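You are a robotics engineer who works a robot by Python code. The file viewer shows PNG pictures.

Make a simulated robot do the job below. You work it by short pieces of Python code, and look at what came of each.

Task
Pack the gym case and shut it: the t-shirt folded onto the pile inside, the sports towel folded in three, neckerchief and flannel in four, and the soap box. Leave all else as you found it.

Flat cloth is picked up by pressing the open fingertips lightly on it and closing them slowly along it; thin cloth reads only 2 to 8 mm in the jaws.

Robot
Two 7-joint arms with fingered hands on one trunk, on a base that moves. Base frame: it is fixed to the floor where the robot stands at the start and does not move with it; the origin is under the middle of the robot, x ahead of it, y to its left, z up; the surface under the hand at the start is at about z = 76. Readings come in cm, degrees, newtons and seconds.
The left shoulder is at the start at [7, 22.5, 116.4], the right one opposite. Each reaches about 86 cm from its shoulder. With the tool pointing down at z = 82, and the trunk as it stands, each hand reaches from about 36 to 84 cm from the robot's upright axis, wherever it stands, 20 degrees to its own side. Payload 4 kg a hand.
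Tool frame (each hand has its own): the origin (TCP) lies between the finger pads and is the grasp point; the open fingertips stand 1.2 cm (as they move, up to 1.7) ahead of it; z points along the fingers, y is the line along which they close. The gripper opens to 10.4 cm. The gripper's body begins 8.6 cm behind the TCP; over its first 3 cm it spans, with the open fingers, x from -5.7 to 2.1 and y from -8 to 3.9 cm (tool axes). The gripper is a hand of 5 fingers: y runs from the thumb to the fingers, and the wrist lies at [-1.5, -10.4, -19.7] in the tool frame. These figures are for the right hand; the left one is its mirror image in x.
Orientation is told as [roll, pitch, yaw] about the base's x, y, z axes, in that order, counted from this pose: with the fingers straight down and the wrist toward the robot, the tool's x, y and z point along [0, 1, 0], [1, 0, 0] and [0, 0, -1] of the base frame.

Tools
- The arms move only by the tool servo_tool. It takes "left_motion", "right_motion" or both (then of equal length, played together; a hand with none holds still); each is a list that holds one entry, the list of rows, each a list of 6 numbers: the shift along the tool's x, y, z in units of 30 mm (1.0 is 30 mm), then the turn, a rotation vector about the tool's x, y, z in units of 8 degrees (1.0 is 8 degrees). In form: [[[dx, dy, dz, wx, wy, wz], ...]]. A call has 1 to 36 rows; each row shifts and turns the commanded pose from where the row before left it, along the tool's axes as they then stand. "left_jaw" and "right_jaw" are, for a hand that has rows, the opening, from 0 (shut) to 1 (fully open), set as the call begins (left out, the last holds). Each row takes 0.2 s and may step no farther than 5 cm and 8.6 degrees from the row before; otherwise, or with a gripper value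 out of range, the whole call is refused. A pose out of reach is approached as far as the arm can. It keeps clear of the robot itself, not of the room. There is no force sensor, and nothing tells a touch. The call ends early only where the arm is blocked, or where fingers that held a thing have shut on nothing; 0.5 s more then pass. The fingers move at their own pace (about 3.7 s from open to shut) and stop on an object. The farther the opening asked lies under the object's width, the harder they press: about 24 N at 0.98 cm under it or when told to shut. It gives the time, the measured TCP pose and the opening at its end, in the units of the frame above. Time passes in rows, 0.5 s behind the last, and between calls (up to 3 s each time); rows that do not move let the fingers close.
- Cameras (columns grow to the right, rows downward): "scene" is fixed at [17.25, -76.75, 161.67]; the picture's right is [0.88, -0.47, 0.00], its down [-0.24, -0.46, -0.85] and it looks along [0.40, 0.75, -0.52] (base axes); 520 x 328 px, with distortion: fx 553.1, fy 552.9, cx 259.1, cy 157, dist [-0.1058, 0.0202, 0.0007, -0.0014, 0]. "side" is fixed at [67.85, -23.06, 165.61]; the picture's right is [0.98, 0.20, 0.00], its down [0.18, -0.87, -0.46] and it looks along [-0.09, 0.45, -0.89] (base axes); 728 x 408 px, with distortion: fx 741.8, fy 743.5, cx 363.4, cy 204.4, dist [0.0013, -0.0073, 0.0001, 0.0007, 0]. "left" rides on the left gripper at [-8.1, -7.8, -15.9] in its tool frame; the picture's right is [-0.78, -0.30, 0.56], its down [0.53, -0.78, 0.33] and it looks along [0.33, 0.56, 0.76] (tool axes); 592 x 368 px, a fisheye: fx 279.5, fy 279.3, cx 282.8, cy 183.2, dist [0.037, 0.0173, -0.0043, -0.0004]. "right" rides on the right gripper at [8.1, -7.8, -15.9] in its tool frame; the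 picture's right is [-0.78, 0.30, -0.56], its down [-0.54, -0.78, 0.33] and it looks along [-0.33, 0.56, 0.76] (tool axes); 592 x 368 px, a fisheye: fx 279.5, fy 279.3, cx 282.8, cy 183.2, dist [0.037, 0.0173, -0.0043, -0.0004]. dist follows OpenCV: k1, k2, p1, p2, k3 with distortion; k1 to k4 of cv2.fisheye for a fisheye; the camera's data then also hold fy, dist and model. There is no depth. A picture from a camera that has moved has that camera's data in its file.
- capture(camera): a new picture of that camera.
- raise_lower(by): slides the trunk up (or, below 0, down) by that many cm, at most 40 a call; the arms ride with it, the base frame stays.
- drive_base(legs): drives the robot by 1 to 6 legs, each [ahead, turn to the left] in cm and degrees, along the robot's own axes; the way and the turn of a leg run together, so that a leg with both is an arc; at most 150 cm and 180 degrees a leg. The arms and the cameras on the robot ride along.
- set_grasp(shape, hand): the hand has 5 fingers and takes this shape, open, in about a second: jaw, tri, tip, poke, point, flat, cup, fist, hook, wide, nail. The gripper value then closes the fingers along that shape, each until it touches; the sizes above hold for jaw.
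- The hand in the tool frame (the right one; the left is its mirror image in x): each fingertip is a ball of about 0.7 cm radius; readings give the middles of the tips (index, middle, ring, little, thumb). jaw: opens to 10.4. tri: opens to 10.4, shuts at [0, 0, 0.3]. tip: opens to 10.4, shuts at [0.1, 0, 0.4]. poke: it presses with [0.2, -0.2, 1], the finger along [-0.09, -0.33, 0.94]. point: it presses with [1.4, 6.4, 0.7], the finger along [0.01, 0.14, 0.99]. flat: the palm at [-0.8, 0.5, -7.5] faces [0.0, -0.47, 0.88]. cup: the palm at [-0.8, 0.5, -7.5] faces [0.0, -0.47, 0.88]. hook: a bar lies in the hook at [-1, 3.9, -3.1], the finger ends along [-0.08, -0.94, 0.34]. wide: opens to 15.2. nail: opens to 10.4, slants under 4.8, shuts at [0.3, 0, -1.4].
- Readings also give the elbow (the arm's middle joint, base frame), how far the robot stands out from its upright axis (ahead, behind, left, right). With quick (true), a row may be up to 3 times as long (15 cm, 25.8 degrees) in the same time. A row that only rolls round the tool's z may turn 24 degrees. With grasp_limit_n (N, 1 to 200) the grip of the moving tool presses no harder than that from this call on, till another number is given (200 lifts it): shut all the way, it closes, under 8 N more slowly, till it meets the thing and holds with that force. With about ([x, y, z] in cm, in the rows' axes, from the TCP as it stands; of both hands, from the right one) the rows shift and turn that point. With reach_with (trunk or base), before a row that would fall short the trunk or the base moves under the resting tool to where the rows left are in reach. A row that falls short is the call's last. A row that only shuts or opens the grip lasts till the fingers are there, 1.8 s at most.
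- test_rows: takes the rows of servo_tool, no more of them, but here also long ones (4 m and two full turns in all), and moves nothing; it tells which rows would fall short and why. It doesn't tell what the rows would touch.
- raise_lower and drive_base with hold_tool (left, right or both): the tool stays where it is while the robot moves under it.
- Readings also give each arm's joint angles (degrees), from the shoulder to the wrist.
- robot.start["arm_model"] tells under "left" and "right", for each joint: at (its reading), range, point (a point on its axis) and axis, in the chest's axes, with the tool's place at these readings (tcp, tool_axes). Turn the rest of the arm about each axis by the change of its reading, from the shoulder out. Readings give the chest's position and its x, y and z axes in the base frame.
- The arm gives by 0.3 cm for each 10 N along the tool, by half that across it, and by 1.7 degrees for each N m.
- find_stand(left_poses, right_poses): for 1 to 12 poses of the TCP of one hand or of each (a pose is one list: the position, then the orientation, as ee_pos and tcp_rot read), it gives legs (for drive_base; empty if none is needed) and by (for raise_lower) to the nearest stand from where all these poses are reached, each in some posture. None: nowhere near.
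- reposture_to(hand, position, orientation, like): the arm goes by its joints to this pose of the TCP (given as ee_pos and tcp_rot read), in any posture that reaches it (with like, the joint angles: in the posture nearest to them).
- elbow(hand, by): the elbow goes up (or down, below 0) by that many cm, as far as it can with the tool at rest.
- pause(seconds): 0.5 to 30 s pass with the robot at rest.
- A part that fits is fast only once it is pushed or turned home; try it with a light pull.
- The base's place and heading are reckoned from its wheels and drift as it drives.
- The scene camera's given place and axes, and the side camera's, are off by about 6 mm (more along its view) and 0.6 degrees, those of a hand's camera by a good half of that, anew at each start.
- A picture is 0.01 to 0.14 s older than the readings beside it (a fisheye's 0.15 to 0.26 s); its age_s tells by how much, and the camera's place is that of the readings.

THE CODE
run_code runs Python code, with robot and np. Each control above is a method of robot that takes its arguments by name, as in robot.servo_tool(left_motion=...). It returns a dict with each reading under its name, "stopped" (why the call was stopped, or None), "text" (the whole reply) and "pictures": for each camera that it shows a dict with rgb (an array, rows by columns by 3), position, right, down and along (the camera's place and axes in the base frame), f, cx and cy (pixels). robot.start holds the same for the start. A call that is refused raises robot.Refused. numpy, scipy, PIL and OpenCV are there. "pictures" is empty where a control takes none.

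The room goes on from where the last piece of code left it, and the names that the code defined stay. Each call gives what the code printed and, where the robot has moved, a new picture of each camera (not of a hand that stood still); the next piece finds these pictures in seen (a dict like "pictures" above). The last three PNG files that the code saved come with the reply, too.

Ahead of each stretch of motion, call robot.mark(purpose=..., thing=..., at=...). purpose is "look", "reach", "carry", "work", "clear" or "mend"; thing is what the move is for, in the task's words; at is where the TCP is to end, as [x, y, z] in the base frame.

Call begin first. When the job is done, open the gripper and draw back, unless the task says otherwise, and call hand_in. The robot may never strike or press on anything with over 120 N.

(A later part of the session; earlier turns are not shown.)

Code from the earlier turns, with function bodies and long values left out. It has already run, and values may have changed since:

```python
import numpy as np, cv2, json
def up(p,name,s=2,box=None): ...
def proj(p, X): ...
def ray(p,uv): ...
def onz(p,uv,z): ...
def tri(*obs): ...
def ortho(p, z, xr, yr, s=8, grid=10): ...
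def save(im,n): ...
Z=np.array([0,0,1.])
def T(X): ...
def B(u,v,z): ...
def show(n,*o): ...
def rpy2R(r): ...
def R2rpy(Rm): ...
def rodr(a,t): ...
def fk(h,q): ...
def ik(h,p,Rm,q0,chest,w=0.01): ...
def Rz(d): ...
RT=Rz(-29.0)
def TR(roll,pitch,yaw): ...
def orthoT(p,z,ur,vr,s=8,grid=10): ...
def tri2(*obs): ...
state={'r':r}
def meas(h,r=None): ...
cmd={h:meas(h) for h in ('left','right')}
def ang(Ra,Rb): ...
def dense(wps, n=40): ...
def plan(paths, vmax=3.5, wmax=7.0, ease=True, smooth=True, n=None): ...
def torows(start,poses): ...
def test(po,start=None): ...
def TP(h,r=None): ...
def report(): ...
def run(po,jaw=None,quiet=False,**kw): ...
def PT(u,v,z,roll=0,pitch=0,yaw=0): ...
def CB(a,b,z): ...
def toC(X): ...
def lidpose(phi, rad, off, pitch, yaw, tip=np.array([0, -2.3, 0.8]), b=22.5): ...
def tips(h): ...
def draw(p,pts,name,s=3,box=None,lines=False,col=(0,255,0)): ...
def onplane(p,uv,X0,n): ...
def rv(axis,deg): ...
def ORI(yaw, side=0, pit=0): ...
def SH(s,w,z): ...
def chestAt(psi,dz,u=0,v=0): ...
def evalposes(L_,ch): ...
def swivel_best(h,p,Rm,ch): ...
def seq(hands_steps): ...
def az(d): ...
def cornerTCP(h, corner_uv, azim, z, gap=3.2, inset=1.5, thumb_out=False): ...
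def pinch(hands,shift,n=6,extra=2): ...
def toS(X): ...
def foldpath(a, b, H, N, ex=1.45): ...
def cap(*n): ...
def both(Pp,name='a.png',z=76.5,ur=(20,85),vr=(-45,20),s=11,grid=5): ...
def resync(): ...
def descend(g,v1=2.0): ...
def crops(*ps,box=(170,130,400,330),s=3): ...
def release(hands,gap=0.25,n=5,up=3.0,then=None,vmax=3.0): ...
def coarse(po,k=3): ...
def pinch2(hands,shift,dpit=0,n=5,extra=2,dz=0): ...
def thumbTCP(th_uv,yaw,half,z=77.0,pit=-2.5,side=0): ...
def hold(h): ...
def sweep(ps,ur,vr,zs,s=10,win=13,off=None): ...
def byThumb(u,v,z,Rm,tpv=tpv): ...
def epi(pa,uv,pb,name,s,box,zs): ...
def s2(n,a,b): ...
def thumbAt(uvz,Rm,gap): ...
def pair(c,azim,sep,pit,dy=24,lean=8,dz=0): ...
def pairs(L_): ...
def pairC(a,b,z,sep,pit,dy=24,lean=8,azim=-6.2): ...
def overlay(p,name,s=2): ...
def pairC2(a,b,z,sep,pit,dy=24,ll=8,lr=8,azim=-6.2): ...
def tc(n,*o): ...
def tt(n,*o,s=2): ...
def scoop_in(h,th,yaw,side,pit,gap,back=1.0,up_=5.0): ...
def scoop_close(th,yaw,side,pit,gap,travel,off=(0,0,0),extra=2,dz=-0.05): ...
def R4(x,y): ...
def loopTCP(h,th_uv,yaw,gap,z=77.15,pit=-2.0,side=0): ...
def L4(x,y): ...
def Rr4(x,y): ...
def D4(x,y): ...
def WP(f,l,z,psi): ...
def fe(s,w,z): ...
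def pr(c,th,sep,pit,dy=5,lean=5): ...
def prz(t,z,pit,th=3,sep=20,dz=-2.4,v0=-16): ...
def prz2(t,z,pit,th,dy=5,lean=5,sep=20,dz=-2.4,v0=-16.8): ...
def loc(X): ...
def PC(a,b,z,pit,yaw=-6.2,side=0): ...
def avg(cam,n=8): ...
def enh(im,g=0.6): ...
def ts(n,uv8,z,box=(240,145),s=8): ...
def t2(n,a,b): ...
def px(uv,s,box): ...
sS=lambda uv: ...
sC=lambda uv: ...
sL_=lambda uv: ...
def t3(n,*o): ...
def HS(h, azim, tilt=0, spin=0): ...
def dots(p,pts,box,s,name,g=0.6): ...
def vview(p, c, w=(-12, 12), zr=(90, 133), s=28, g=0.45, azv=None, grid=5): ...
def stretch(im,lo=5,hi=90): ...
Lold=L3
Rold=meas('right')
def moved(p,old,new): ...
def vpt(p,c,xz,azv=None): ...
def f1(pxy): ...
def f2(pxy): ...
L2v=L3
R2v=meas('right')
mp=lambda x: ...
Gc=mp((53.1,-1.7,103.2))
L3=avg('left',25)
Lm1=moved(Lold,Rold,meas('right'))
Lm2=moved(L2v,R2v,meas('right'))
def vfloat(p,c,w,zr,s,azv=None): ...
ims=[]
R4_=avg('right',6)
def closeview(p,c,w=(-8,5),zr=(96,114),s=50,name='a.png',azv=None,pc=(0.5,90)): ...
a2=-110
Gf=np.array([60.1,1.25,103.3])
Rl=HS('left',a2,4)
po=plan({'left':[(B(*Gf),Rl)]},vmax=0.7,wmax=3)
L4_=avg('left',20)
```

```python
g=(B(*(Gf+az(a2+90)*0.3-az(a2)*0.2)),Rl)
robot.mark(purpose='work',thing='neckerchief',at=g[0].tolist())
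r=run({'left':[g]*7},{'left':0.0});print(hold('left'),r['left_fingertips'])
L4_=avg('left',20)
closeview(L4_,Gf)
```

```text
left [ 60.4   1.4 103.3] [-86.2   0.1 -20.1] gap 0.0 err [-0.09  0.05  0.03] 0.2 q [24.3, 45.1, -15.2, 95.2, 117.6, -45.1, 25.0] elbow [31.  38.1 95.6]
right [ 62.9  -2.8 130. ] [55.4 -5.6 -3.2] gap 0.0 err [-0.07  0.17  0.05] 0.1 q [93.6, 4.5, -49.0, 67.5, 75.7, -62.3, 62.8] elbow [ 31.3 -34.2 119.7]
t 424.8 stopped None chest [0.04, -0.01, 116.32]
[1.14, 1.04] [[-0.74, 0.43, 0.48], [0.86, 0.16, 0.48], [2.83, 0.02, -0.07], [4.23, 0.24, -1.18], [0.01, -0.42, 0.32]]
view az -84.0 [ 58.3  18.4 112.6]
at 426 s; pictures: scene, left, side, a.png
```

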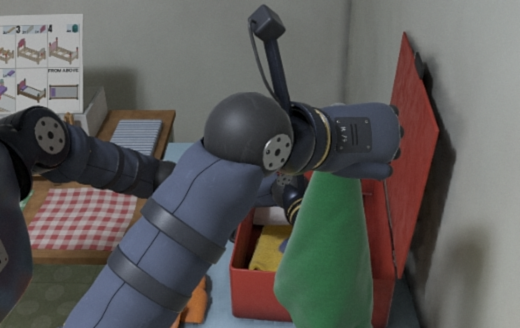

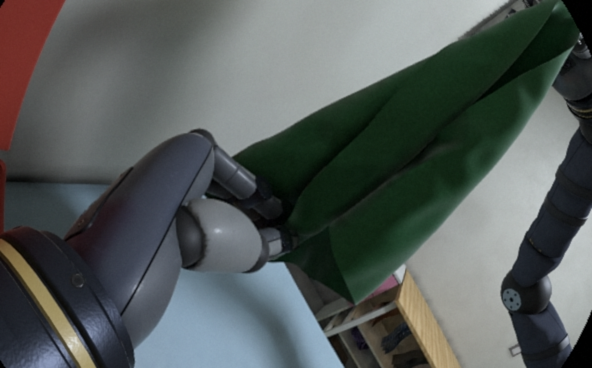

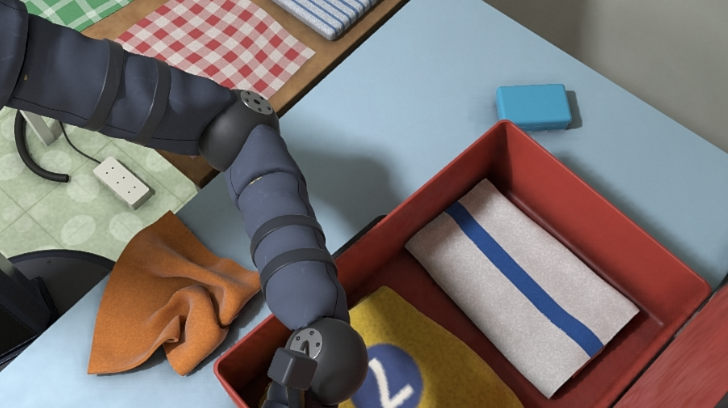

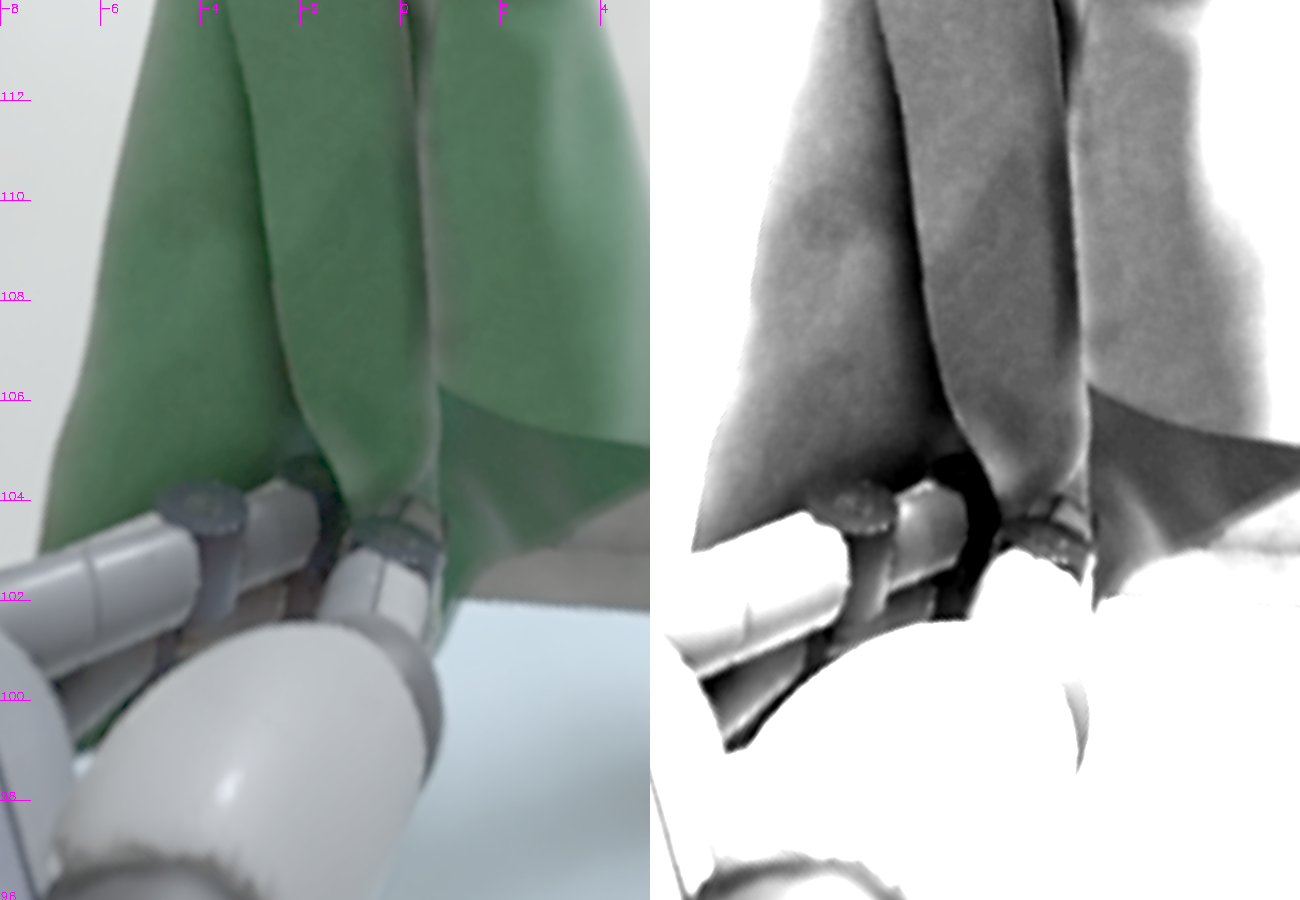

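```python
H1=8.0;CF=np.array([67,-13.,0])
def two(s,z,sep,L,R_,h=None,c=None,lat=0):
    # s: along heading from the far edge centre; L,R_: (yaw rel. heading, side, pitch)
    h=H1 if h is None else h;c=CF if c is None else c
    m=c+az(h)*s+az(h+90)*lat+Z*z;n=az(h+90)
    return {'left':(RT@(m+n*sep/2),ORI(h+L[0],L[1],L[2])),'right':(RT@(m-n*sep/2),ORI(h+R_[0],R_[1],R_[2]))}
mid={'left':(B(62,5,107),ORI(-14,-58,-8)),'right':(B(65,-12,121.5),ORI(14,42,-15))}
sp=two(2,113,25.5,(-12,-20,-22),(14,22,-22))
po=plan(pairs([mid,sp]),vmax=2.2,wmax=5.5)
print(len(po['left']),[round(np.linalg.norm(a[0]-b[0]),1) for a,b in zip(po['left'],po['right'])])
rest=[two(6,108,25.8,(-12,-15,-25),(14,18,-25)),two(-2,101,26,(-12,-15,-22),(16,15,-22)),two(-16,92,26,(-14,-12,-10),(20,12,-10)),two(-27,87,26,(-20,-10,5),(25,10,0)),two(-14,90,26,(-14,-10,-5),(35,10,-8)),two(-2,79,26.5,(-10,-10,-5),(45,8,-12))]
c0=dict(cmd)
for h in po: cmd[h]=po[h][-1]
p2=plan(pairs(rest),vmax=4.5,wmax=8);cmd.update(c0)
print(len(p2['left']),test({h:po[h][1::2]+p2[h] for h in po}))
```

```text
16 [np.float64(26.1), np.float64(25.1), np.float64(24.2), np.float64(23.5), np.float64(22.9), np.float64(22.6), np.float64(22.6), np.float64(22.8), np.float64(23.1), np.float64(23.5), np.float64(23.9), np.float64(24.3), np.float64(24.7), np.float64(25.0), np.float64(25.3), np.float64(25.5)]
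24 right hand would fall short: row 32 (row 32: the arm is stretched; short by 3.1 cm and 2.0 degrees; the last pose is in reach with the trunk moved by -10.0 cm; with reach_with the robot looks for a place from which the rows are in reach)
left fingertips at the last pose, as now bent (base frame): [[55.1, -31.5, 78.7], [55.8, -30.0, 78.5], [56.6, -28.2, 78.6], [57.5, -26.8, 79.5], [54.8, -30.5, 78.8]]
right fingertips at the last pose, as now bent (base frame): [[45.7, -54.6, 78.9], [46.0, -55.9, 78.7], [46.7, -57.9, 78.7], [47.4, -59.4, 79.7], [45.1, -55.3, 78.7]]
at 426 s; pictures: scene, side
```

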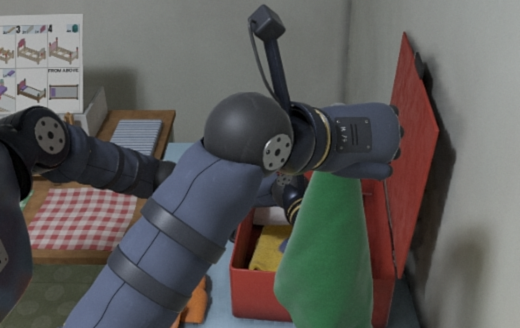

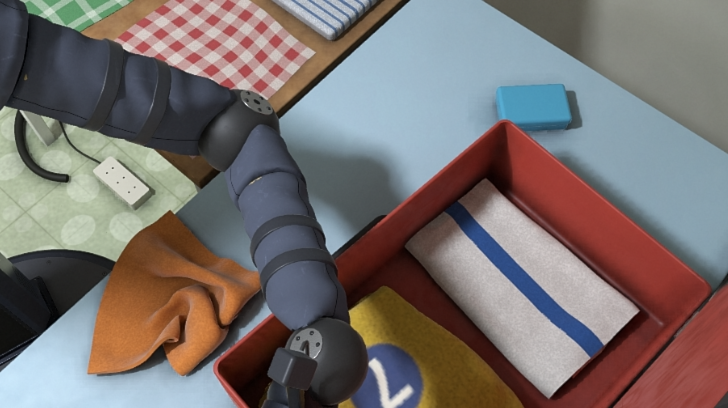

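```python
CF=np.array([64.5,-13.,0])
sp=two(3,113,25.5,(-12,-20,-22),(14,22,-22))
po=plan(pairs([mid,sp]),vmax=2.0,wmax=5.0)
robot.mark(purpose='work',thing='neckerchief',at=sp['left'][0].tolist())
r=run(po);print(hold('left'),hold('right'),r['left_fingertips'],r['right_fingertips'])
L3=avg('left',5);R3=avg('right',5)
up(enh(L3['rgb'],.6),'a.png');up(enh(R3['rgb'],.6),'b.png')
```

```text
left [ 65.6   0.2 113.1] [-21.3 -20.6   3.9] gap 0.0 err [-0.06  0.12  0.1 ] 0.1 q [70.8, 43.2, -46.9, 112.6, 35.1, -86.9, 72.7] elbow [ 42.6  33.1 109.6]
right [ 69.2 -25.1 113.1] [ 23.8 -20.2  13.4] gap 0.0 err [-0.05  0.09  0.13] 0.3 q [81.2, 18.1, -47.5, 56.3, 83.1, -59.8, 0.1] elbow [ 27.9 -41.2 113. ]
t 430.0 stopped None chest [0.05, 0.02, 116.49]
[1.04, 0.99] [0.95, 1.06] [[-0.85, 0.35, 0.54], [0.86, 0.08, 0.36], [2.83, 0.02, -0.07], [4.23, 0.24, -1.18], [-0.06, -0.29, 0.32]] [[0.7, 0.26, 0.37], [-0.69, 0.05, 0.39], [-2.78, -0.08, -0.03], [-4.23, 0.21, -1.19], [0.19, -0.54, 0.36]]
at 431 s; pictures: scene, right, left, side, a.png, b.png
```

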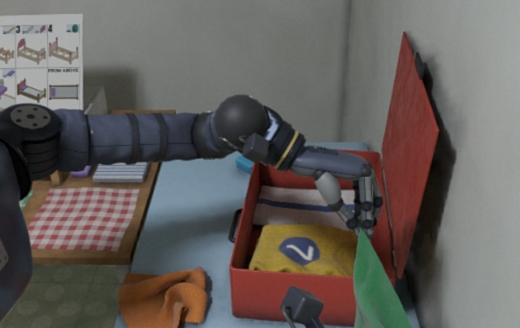

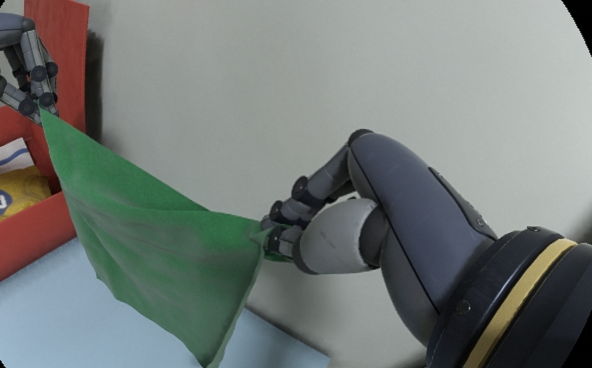

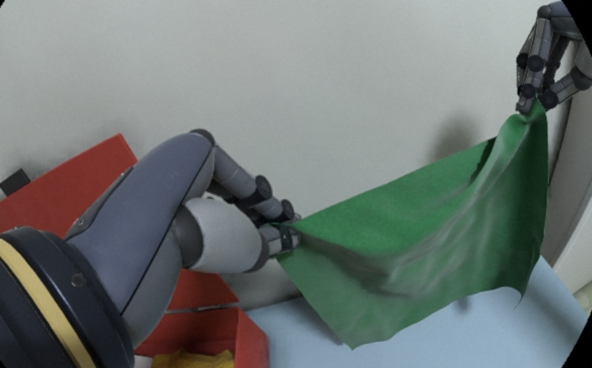

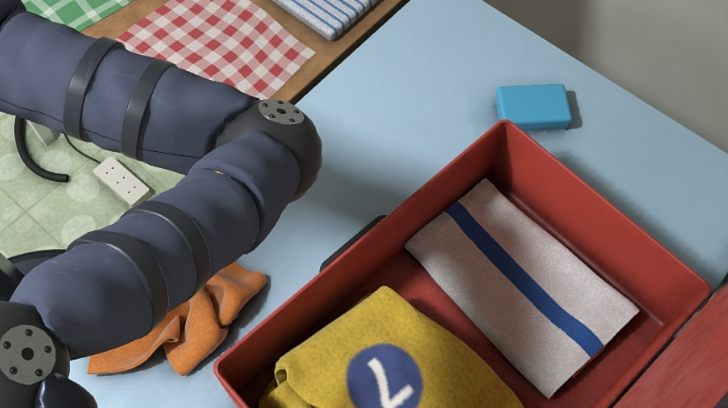

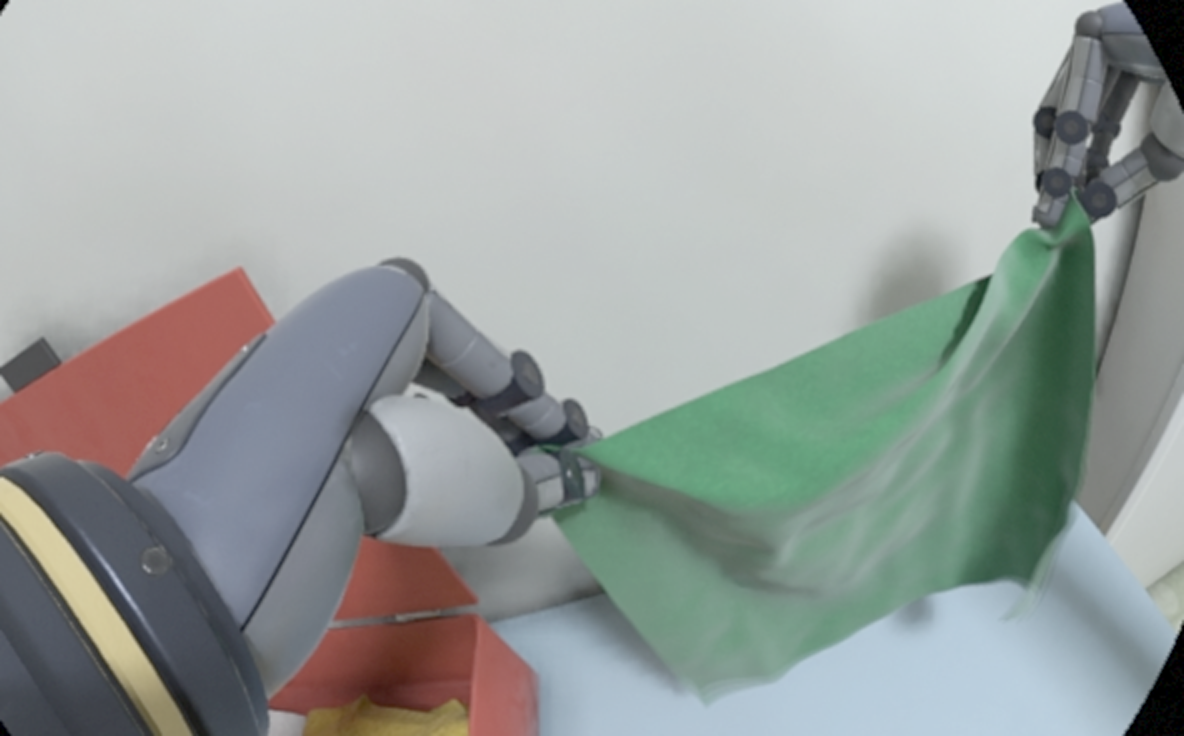

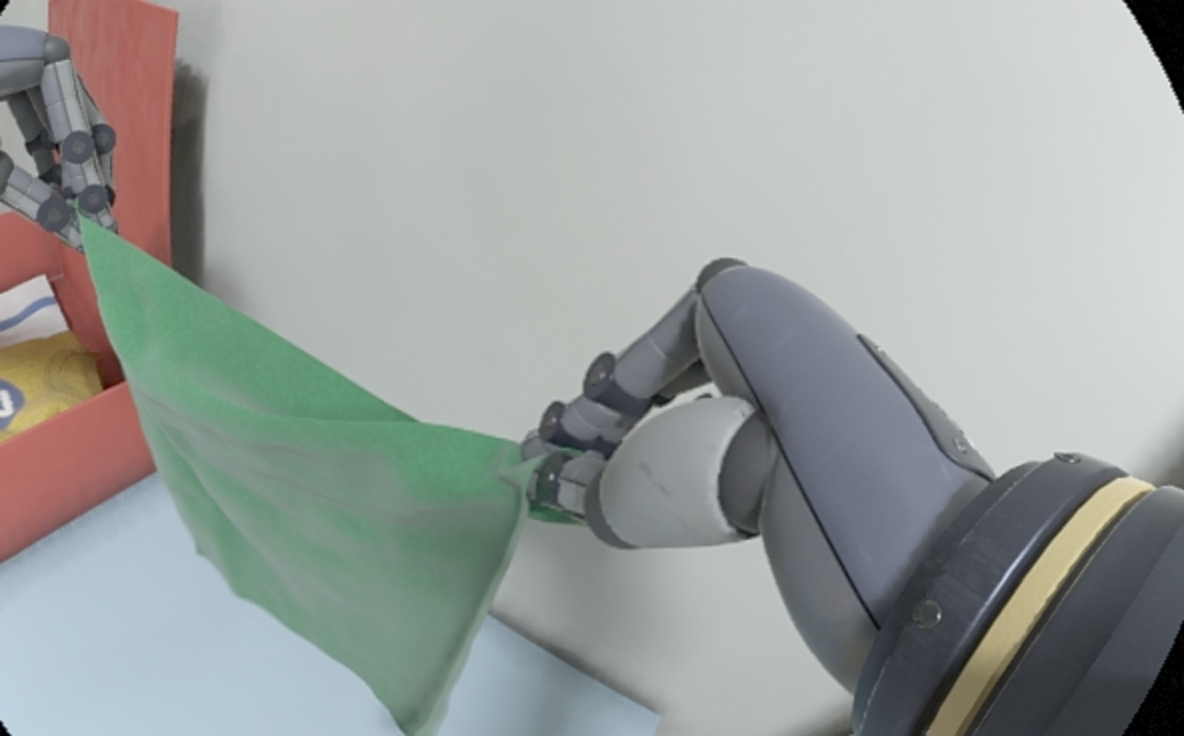

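```python
r=robot.pause(seconds=1.0);state['r']=r;print(r['left_fingertips'],r['right_fingertips'])
P=cap('left','right','scene')
a,_=vview(P['left'],(68,-12.5),w=(-22,22),zr=(76,118),s=14,g=0.6,azv=8);b,_=vview(P['right'],(68,-12.5),w=(-22,22),zr=(76,118),s=14,g=0.6,azv=8)
save(np.hstack([a,b]),'c.png');up(enh(P['left']['rgb'],.6),'a.png');up(enh(P['right']['rgb'],.6),'b.png')
```

```text
[[-0.85, 0.35, 0.54], [0.86, 0.08, 0.36], [2.83, 0.02, -0.07], [4.23, 0.24, -1.18], [-0.06, -0.29, 0.32]] [[0.7, 0.26, 0.37], [-0.69, 0.05, 0.39], [-2.78, -0.08, -0.03], [-4.23, 0.21, -1.19], [0.19, -0.54, 0.36]]
at 433 s; pictures: scene, side, c.png, a.png, b.png
```

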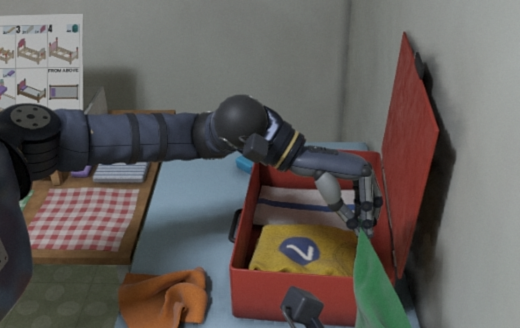

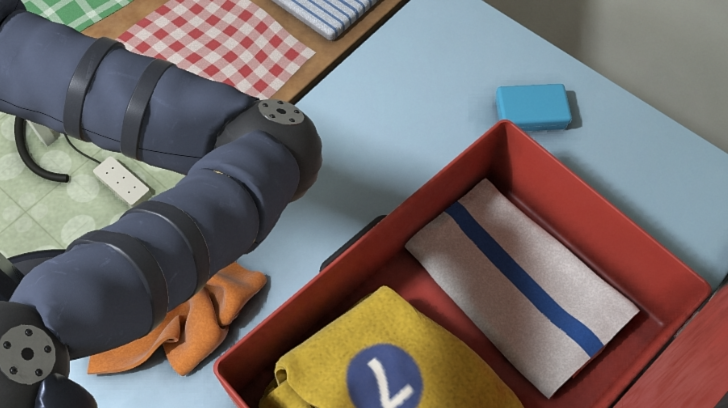

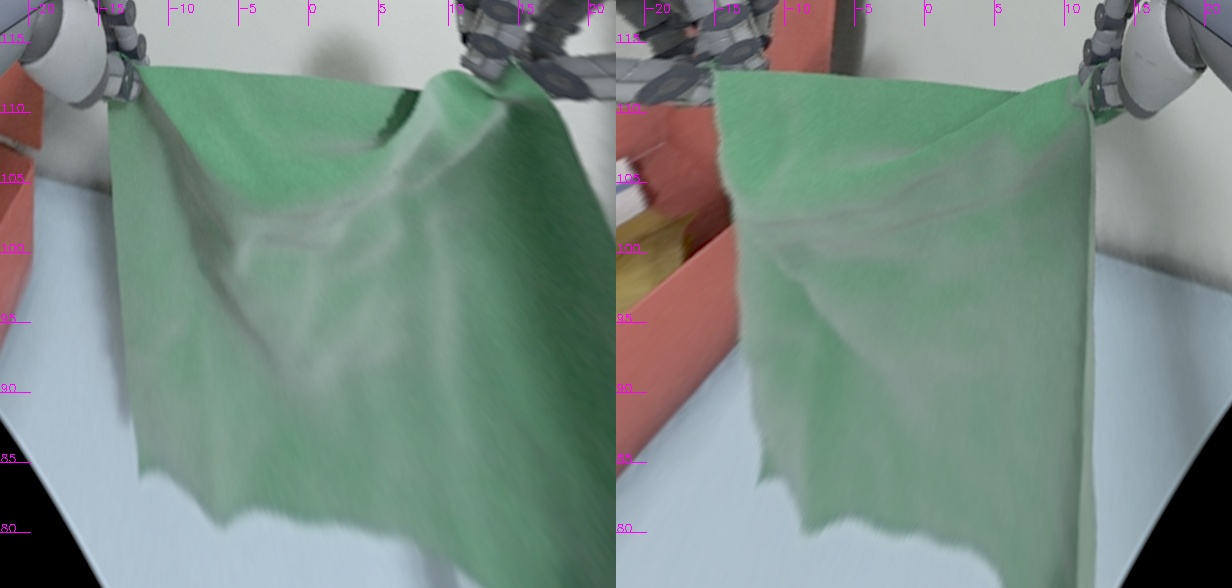

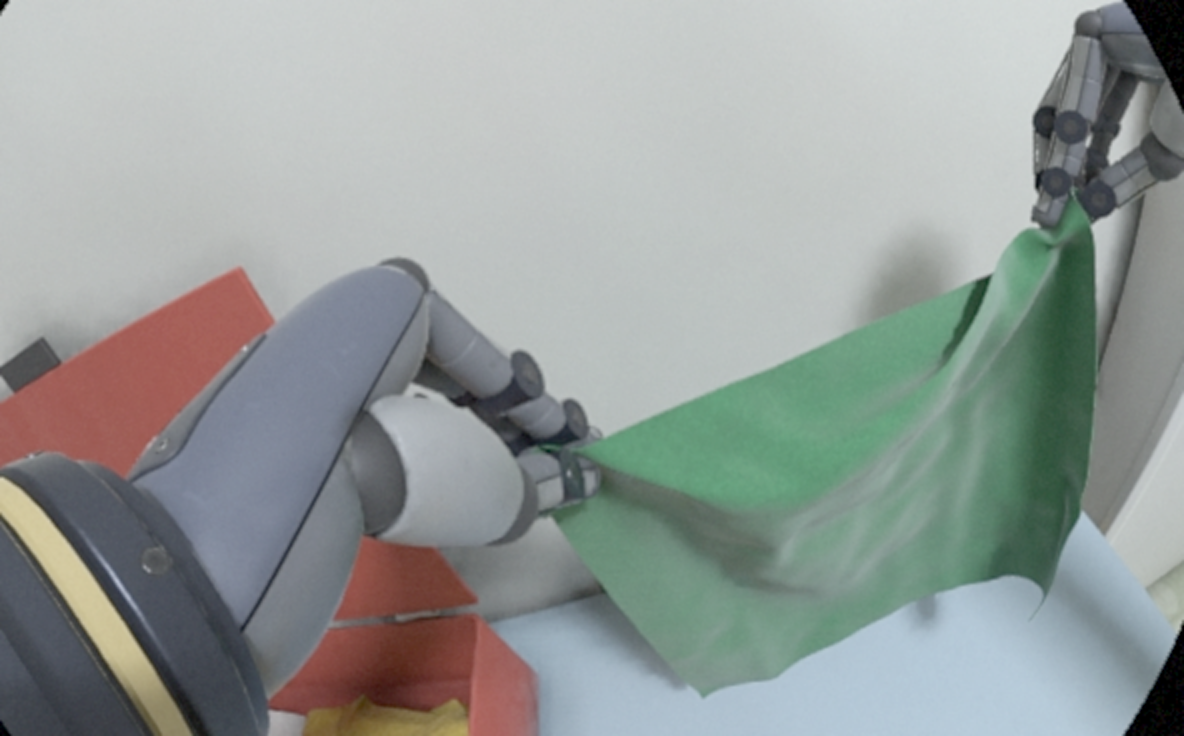

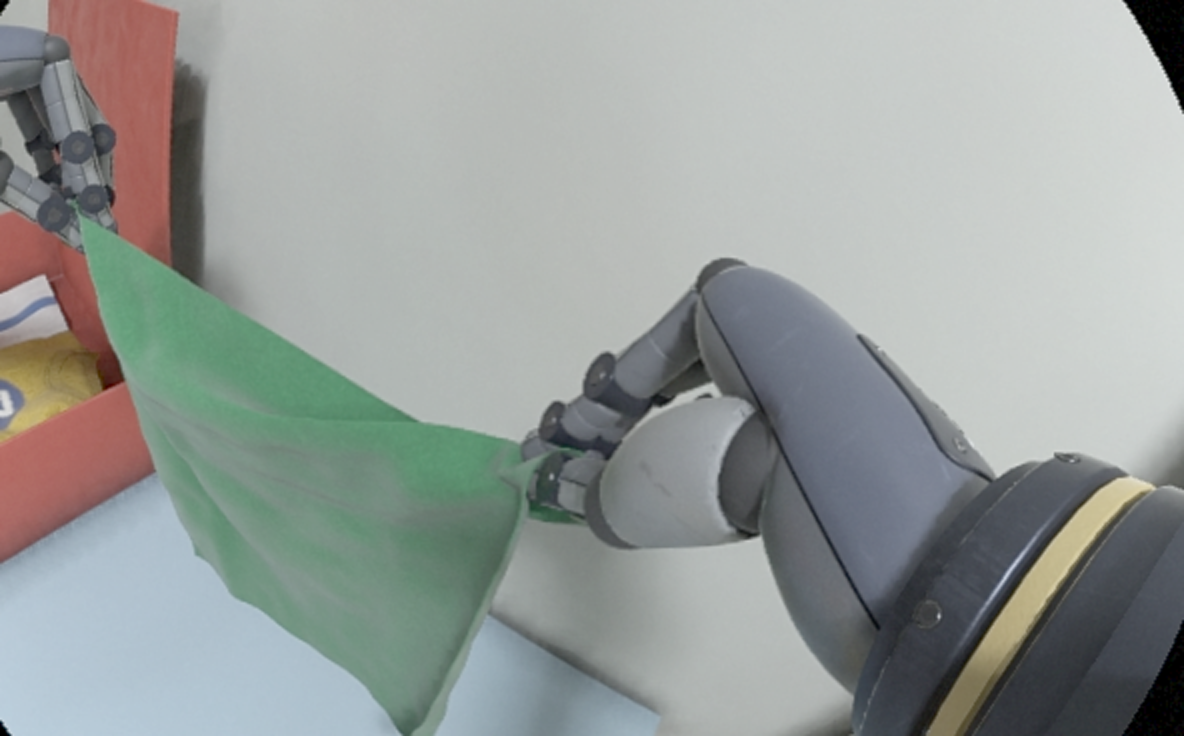

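```python
tt('BL',(P['left'],(704,696)),(P['right'],(196,552)));tt('BL2',(P['left'],(775,682)),(P['right'],(235,597)));tt('Bm',(P['left'],(1010,577)),(P['right'],(385,705)))
for z in (80,82,84,86): print(z,T(onz(P['left'],np.array((1030,618))/2,z)),T(onz(P['left'],np.array((1047,592))/2,z)),T(onz(P['right'],np.array((430,736))/2,z)))
ch=chestAt(-17,0)
for o in ((60,-10,-30),(70,-20,-30),(80,-25,-35),(65,-35,-35),(50,-30,-30)):
    print(o)
    evalposes([(str(p),'right',B(*p),ORI(*o)) for p in ((68,-25,112),(69,-25,105),(50,-28,92),(39,-29,87),(62,-26,80))],ch)
```

```text
BL [66.6 -0.7 83.5] [0.02, 0.02]
BL2 [66.  -6.1 83.1] [0.13, 0.13]
Bm [ 63.8 -22.2  91.8] [0.8, 0.8]
80 [ 62.6 -28.   80. ] [ 63.8 -30.8  80. ] [ 67.6 -24.7  80. ]
82 [ 62.1 -27.   82. ] [ 63.3 -29.6  82. ] [ 67.1 -24.8  82. ]
84 [ 61.7 -25.9  84. ] [ 62.8 -28.4  84. ] [ 66.6 -24.9  84. ]
86 [ 61.2 -24.8  86. ] [ 62.3 -27.2  86. ] [ 66.1 -25.   86. ]
(60, -10, -30)
  (68, -25, 112)right  e=0.0 mg=29 q=[77, 6, -16, 43, 78, -81, -65] elbow=[ 30.3 -35.8 110.9] wrist=[ 58.  -41.1 123.9]
  (69, -25, 105)right  e=0.0 mg=28 q=[72, 5, -16, 40, 77, -78, -72] elbow=[ 29.9 -35.1 108. ] wrist=[ 59.  -41.1 116.9]
  (50, -28, 92)right  e=0.0 mg=43 q=[30, 29, -16, 94, 89, -72, -62] elbow=[ 11.3 -43.1  92.2] wrist=[ 40.  -44.1 103.9]
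  (39, -29, 87)right  e=0.0 mg=34 q=[7, 35, -4, 110, 93, -71, -68] elbow=[ -0.5 -42.9  89.6] wrist=[ 29.  -45.1  98.9]
  (62, -26, 80)right  e=0.0 mg=31 q=[44, 8, -14, 47, 82, -70, -93] elbow=[ 21.9 -34.7  94.3] wrist=[ 52.  -42.1  91.9]
(70, -20, -30)
  (68, -25, 112)right  e=0.0 mg=27 q=[80, 4, -13, 36, 79, -85, -83] elbow=[ 30.8 -35.1 112.5] wrist=[ 59.  -41.9 123.7]
  (69, -25, 105)right  e=0.0 mg=26 q=[75, 3, -12, 32, 78, -83, -91] elbow=[ 30.6 -34.4 109.9] wrist=[ 60.  -41.9 116.7]
  (50, -28, 92)right  e=0.0 mg=49 q=[43, 44, -42, 91, 115, -57, -84] elbow=[ 10.7 -49.9  99.5] wrist=[ 41.  -44.9 103.7]
  (39, -29, 87)right  e=0.0 mg=37 q=[10, 41, -10, 107, 102, -69, -84] elbow=[ -0.3 -45.7  91.8] wrist=[ 30.  -45.9  98.7]
  (62, -26, 80)right  e=0.0 mg=30 q=[47, 7, -12, 40, 83, -76, -110] elbow=[ 23.4 -34.5  95.7] wrist=[ 53.  -42.9  91.7]
(80, -25, -35)
  (68, -25, 112)right  e=0.7 mg=5 q=[93, 5, -62, 7, 136, -88, -109] elbow=[ 31.3 -34.  119.2] wrist=[ 60.7 -43.8 121.8]
  (69, -25, 105)right  e=1.1 mg=5 q=[87, 4, -57, 7, 131, -85, -115] elbow=[ 31.5 -33.8 115.6] wrist=[ 61.  -43.5 114.9]
  (50, -28, 92)right  e=0.0 mg=34 q=[37, 30, -22, 80, 108, -81, -96] elbow=[ 13.6 -44.2  94.4] wrist=[ 43.7 -47.1 101.8]
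  (39, -29, 87)right  e=0.0 mg=41 q=[16, 44, -18, 98, 117, -74, -102] elbow=[  1.8 -47.4  93.6] wrist=[ 32.7 -48.1  96.8]
  (62, -26, 80)right  e=0.7 mg=5 q=[64, 7, -62, 7, 137, -82, -138] elbow=[ 28.3 -34.4 102.9] wrist=[ 54.7 -44.6  90.3]
(65, -35, -35)
  (68, -25, 112)right  e=0.0 mg=32 q=[68, 9, -16, 57, 83, -75, -87] elbow=[ 28.6 -36.9 106.2] wrist=[ 55.4 -41.1 121.2]
  (69, -25, 105)right  e=0.0 mg=31 q=[63, 8, -16, 53, 84, -72, -95] elbow=[ 27.7 -36.2 103.4] wrist=[ 56.4 -41.1 114.2]
  (50, -28, 92)right  e=0.0 mg=43 q=[81, 57, -104, 97, 0, 28, 36] elbow=[ 10.6 -54.7 112.7] wrist=[ 37.4 -44.1 101.2]
  (39, -29, 87)right  e=0.0 mg=33 q=[62, 72, -96, 111, -2, 28, 24] elbow=[  1.2 -56.1 110.6] wrist=[ 26.4 -45.1  96.2]
  (62, -26, 80)right  e=0.0 mg=44 q=[68, 28, -103, 52, 9, 44, 25] elbow=[ 22.7 -44.7 104.8] wrist=[ 49.4 -42.1  89.2]
(50, -30, -30)
  (68, -25, 112)right  e=0.0 mg=38 q=[67, 15, -29, 72, 72, -63, -57] elbow=[ 26.8 -39.6 105.5] wrist=[ 52.3 -36.5 123. ]
  (69, -25, 105)right  e=0.0 mg=37 q=[60, 14, -29, 70, 72, -58, -64] elbow=[ 25.7 -38.8 102. ] wrist=[ 53.3 -36.5 116. ]
  (50, -28, 92)right  e=0.0 mg=34 q=[25, 42, -28, 110, 78, -43, -60] elbow=[  5.6 -47.5  94.3] wrist=[ 34.3 -39.5 103. ]
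  (39, -29, 87)right  e=0.0 mg=21 q=[53, 75, -87, 123, 15, 2, 16] elbow=[ -0.8 -56.  110.1] wrist=[ 23.3 -40.5  98. ]
  (62, -26, 80)right  e=0.0 mg=45 q=[69, 33, -102, 71, 21, 15, 21] elbow=[ 20.7 -47.1 105.8] wrist=[ 46.3 -37.5  91. ]
at 433 s; pictures: none, as the robot has not moved
```

```python
sp=two(3.5,110,25.3,(-12,-12,-22),(60,-20,-30))
po=plan(pairs([sp]),vmax=2.0,wmax=6.0)
print(len(po['left']),test(po)[:100])
robot.mark(purpose='work',thing='neckerchief',at=sp['right'][0].tolist())
r=run(po);print(r['left_fingertips'],r['right_fingertips'])
r=robot.pause(seconds=1.0);state['r']=r
P=cap('left','right','scene')
up(enh(P['left']['rgb'],.6),'a.png');up(enh(P['right']['rgb'],.6),'b.png')
```

```text
12 every row is in reach
left fingertips at the last pose, as now bent (base frame): [[57.9, -33.0, 109
left [6.61e+01 1.00e-01 1.10e+02] [-13.2 -21.4   0.9] gap 0.0 err [-0.09  0.09  0.03] 0.3 q [70.4, 42.0, -51.2, 111.6, 31.1, -88.3, 69.3] elbow [ 42.8  32.4 109.1]
right [ 69.7 -24.9 110.1] [-22.8 -28.2  79.4] gap 0.0 err [-0.05  0.17  0.09] 0.3 q [83.0, 8.3, -35.8, 30.0, 100.5, -76.1, -86.6] elbow [ 30.4 -36.5 114.1]
t 436.1 stopped None chest [0.03, -0.02, 116.49]
[[-0.85, 0.35, 0.54], [0.86, 0.08, 0.36], [2.83, 0.02, -0.07], [4.23, 0.24, -1.18], [-0.06, -0.29, 0.32]] [[0.7, 0.26, 0.37], [-0.76, -0.03, 0.44], [-2.78, -0.08, -0.03], [-4.23, 0.21, -1.19], [0.19, -0.54, 0.36]]
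at 437 s; pictures: scene, right, left, side, a.png, b.png
```

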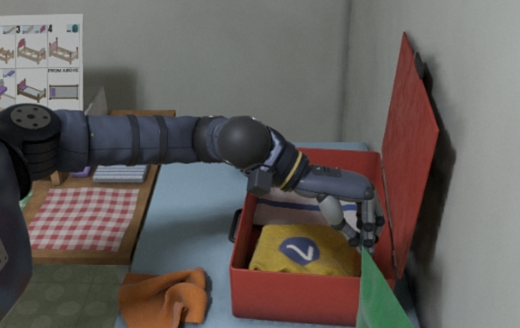

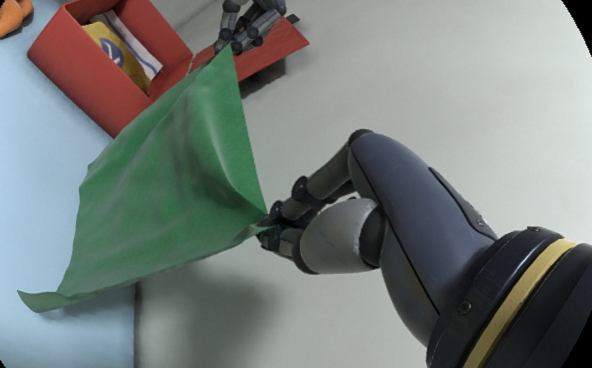

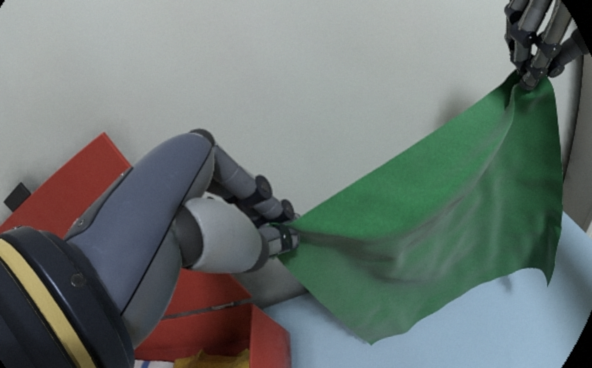

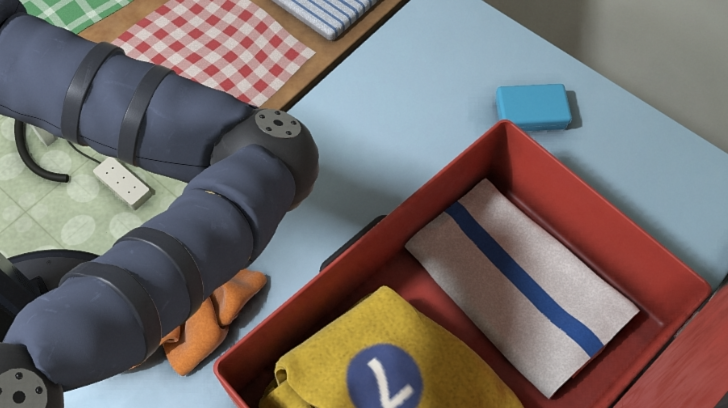

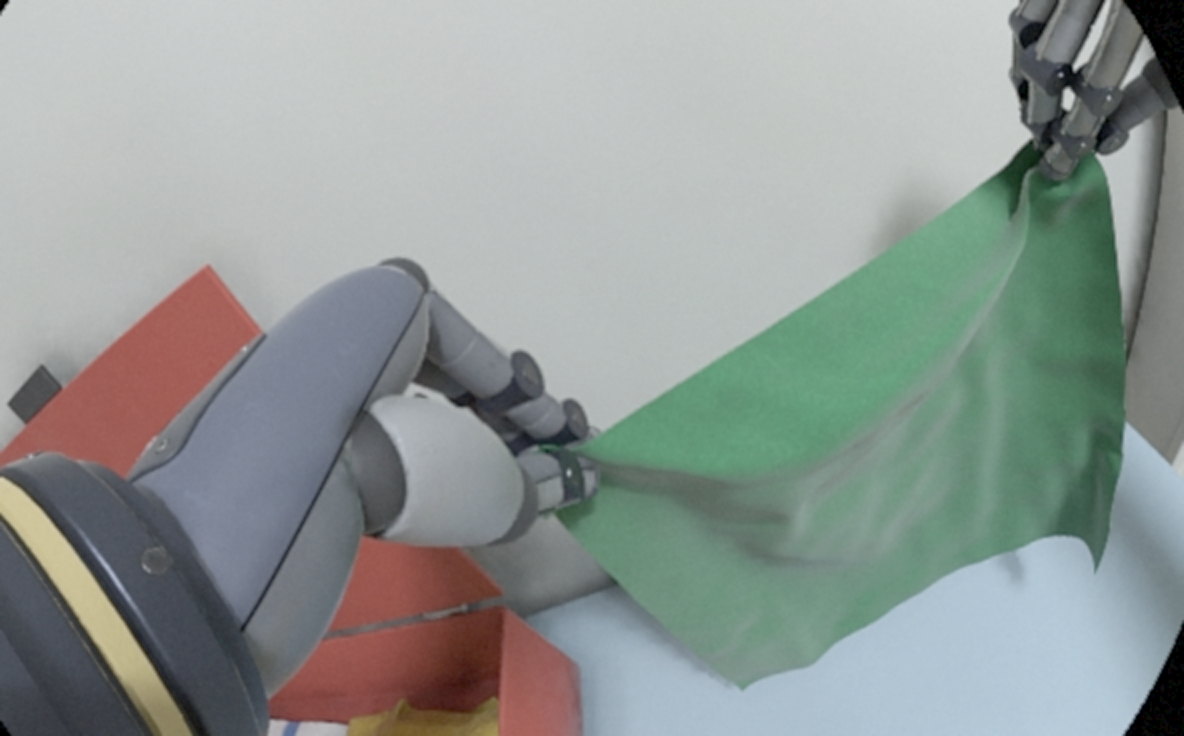

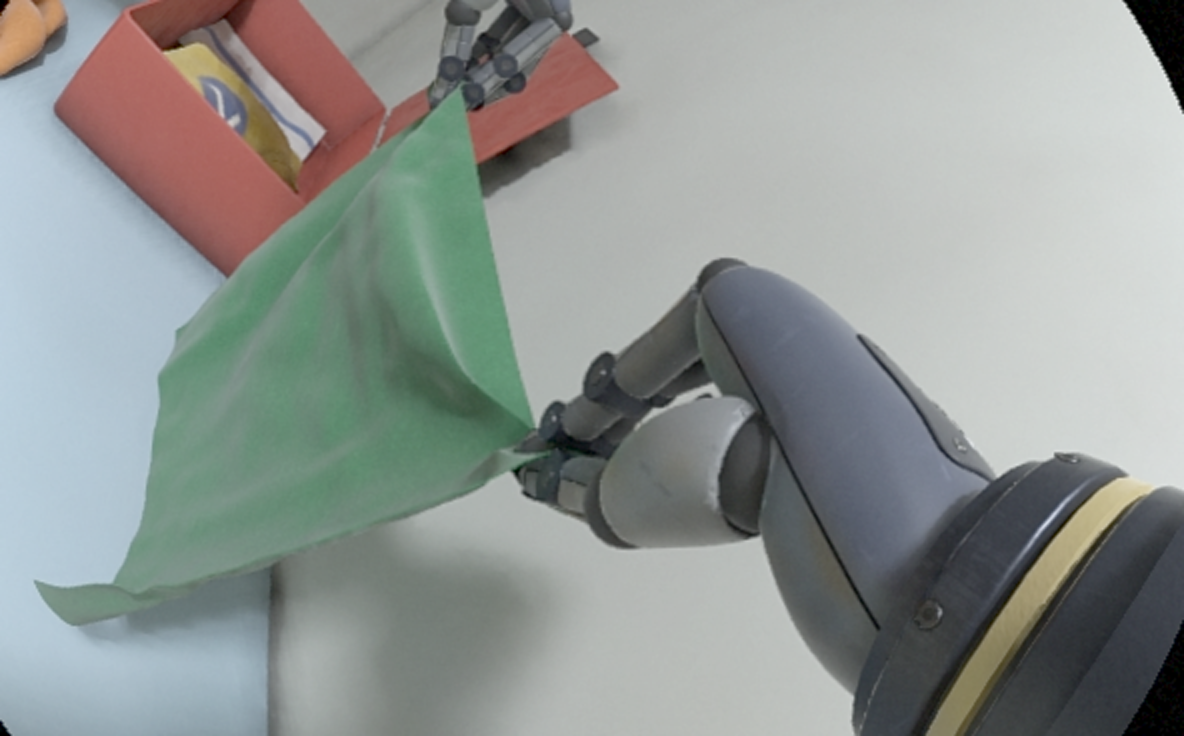

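```python
tt('E',(P['left'],(1095,572)),(P['right'],(35,582)));tt('lobe',(P['left'],(1070,537)),(P['right'],(78,625)));tt('b',(P['left'],(1020,547)),(P['right'],(113,583)))
tt('BL',(P['left'],(743,688)),(P['right'],(176,332)));tt('BL2',(P['left'],(812,664)),(P['right'],(159,378)))
for z in (79,80,81,82): print(z,[T(onz(P['right'],np.array(x)/2,z)) for x in ((35,582),(50,607),(78,625),(113,583),(140,530),(155,440))],[T(onz(P['left'],np.array(x)/2,z)) for x in ((1095,572),(1087,545),(1065,536),(1020,547),(950,575))])
```

```text
E [ 60.9 -24.7  84.8] [0.12, 0.12]
lobe [ 64.3 -25.7  83.1] [0.29, 0.29]
b [ 66.1 -22.5  82.4] [0.19, 0.19]
BL [66.9  0.4 79.9] [0.16, 0.16]
BL2 [66.5 -5.1 80.1] [0.07, 0.07]
79 [array([ 62.1, -22.9,  79. ]), array([ 63.3, -24.1,  79. ]), array([ 65.2, -24.7,  79. ]), array([ 67.1, -21.3,  79. ]), array([ 68.3, -17. ,  79. ]), array([67.9, -9.7, 79. ])] [array([ 62.3, -27.8,  79. ]), array([ 64.5, -28.7,  79. ]), array([ 66.1, -27.7,  79. ]), array([ 67.4, -24. ,  79. ]), array([ 68.4, -17.9,  79. ])]
80 [array([ 61.8, -23.2,  80. ]), array([ 63. , -24.4,  80. ]), array([ 64.9, -24.9,  80. ]), array([ 66.7, -21.7,  80. ]), array([ 67.9, -17.5,  80. ]), array([ 67.6, -10.3,  80. ])] [array([ 62.1, -27.2,  80. ]), array([ 64.2, -28.1,  80. ]), array([ 65.8, -27.1,  80. ]), array([ 67.1, -23.5,  80. ]), array([ 68.1, -17.6,  80. ])]
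81 [array([ 61.6, -23.6,  81. ]), array([ 62.8, -24.7,  81. ]), array([ 64.6, -25.2,  81. ]), array([ 66.4, -22. ,  81. ]), array([ 67.6, -17.9,  81. ]), array([ 67.2, -11. ,  81. ])] [array([ 61.9, -26.7,  81. ]), array([ 63.9, -27.6,  81. ]), array([ 65.5, -26.6,  81. ]), array([ 66.7, -23.1,  81. ]), array([ 67.7, -17.2,  81. ])]
82 [array([ 61.4, -23.9,  82. ]), array([ 62.5, -24.9,  82. ]), array([ 64.3, -25.4,  82. ]), array([ 66. , -22.4,  82. ]), array([ 67.2, -18.4,  82. ]), array([ 66.8, -11.6,  82. ])] [array([ 61.7, -26.2,  82. ]), array([ 63.7, -27. ,  82. ]), array([ 65.2, -26.1,  82. ]), array([ 66.4, -22.7,  82. ]), array([ 67.3, -16.9,  82. ])]
at 437 s; pictures: none, as the robot has not moved
```

```python
H1=4.0;CF=np.array([65,-15.,0])
def two2(s,z,lat,sep,L,R_,ds=0,dz=0):
    d=two(s,z,sep,L,R_,lat=lat);p,Rm=d['right'];d['right']=(p+RT@az(H1)*ds+Z*dz,Rm);return d
W=[two2(4,109.3,-6,25.2,(-16,-12,-22),(55,-28,-32),0,-1.5),
   two2(3,105.8,-5.5,25.2,(-16,-12,-22),(55,-28,-32),0,-2.2),
   two2(-1.5,102,-1.5,25.2,(-14,-12,-20),(60,-24,-32),0,-2.2),
   two2(-7,99.5,1.5,25.2,(-12,-12,-18),(64,-20,-32),0.3,-2.1),
   two2(-14,97.5,1,25.2,(-12,-12,-14),(66,-20,-32),0.6,-2.0),
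   two2(-20,93.5,0.3,25.2,(-16,-12,-8),(66,-20,-32),1.0,-1.8),
   two2(-25.5,88.5,0,25.2,(-22,-12,0),(66,-20,-30),1.2,-1.6)]
po=plan(pairs(W),vmax=2.0,wmax=5.0)
print(len(po['left']),test(po))
```

```text
29 every row is in reach
left fingertips at the last pose, as now bent (base frame): [[31.4, -23.2, 88.2], [32.5, -21.8, 88.0], [33.8, -20.4, 87.9], [35.2, -19.4, 88.8], [31.5, -22.2, 88.2]]
right fingertips at the last pose, as now bent (base frame): [[22.2, -44.9, 86.6], [22.9, -46.2, 87.0], [23.8, -47.6, 87.9], [24.3, -48.7, 89.6], [22.0, -45.8, 86.4]]
at 437 s; pictures: scene, side
```

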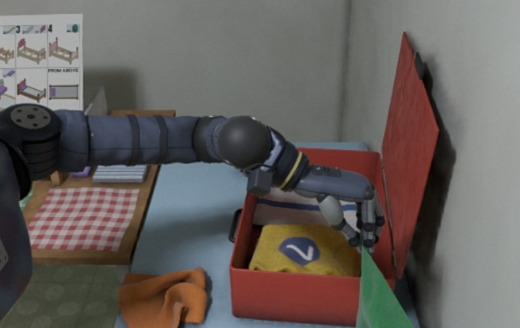

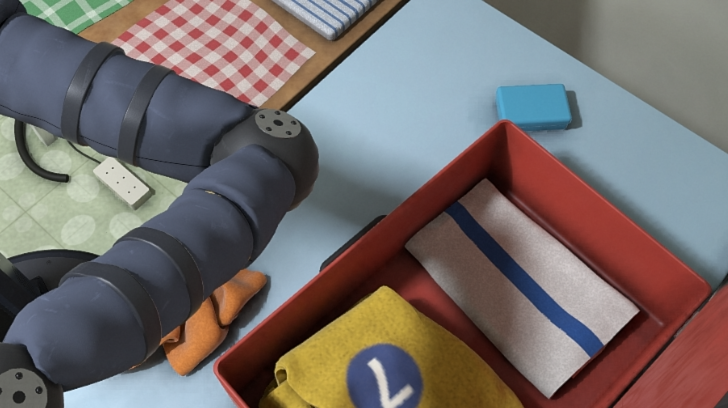

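```python
po=plan(pairs(W[:5]),vmax=2.0,wmax=5.0)
robot.mark(purpose='work',thing='neckerchief',at=W[-1]['left'][0].tolist())
r=run(po);print(r['left_fingertips'],r['right_fingertips'])
P=cap('left','right')
up(enh(P['left']['rgb'],.6),'a.png');up(enh(P['right']['rgb'],.6),'b.png');both({h:dict(P[h],rgb=enh(P[h]['rgb'],.6)) for h in P},'c.png',z=76.2,ur=(35,80),vr=(-42,10),s=13)
```

```text
left [50.  -2.3 97.5] [-12.5 -13.6  -5.2] gap 0.0 err [-0.09  0.08  0.02] 0.3 q [55.0, 42.9, -59.3, 137.1, 23.7, -98.2, 84.8] elbow [ 39.8  33.5 102.7]
right [ 52.4 -27.4  95.6] [-23.4 -29.8  81.9] gap 0.0 err [-0.02  0.08  0.09] 0.3 q [43.6, 36.5, -32.3, 87.2, 107.7, -65.6, -78.9] elbow [ 13.8 -47.4  97.8]
t 441.7 stopped None chest [0.05, -0.02, 116.34]
[[-0.85, 0.35, 0.54], [0.9, 0.19, 0.48], [2.83, 0.02, -0.07], [4.23, 0.24, -1.18], [0.03, -0.3, 0.26]] [[0.69, 0.48, 0.39], [-0.79, -0.04, 0.26], [-2.78, -0.08, -0.03], [-4.23, 0.21, -1.19], [0.37, -0.43, 0.4]]
at 442 s; pictures: scene, right, left, side, a.png, b.png, c.png
```

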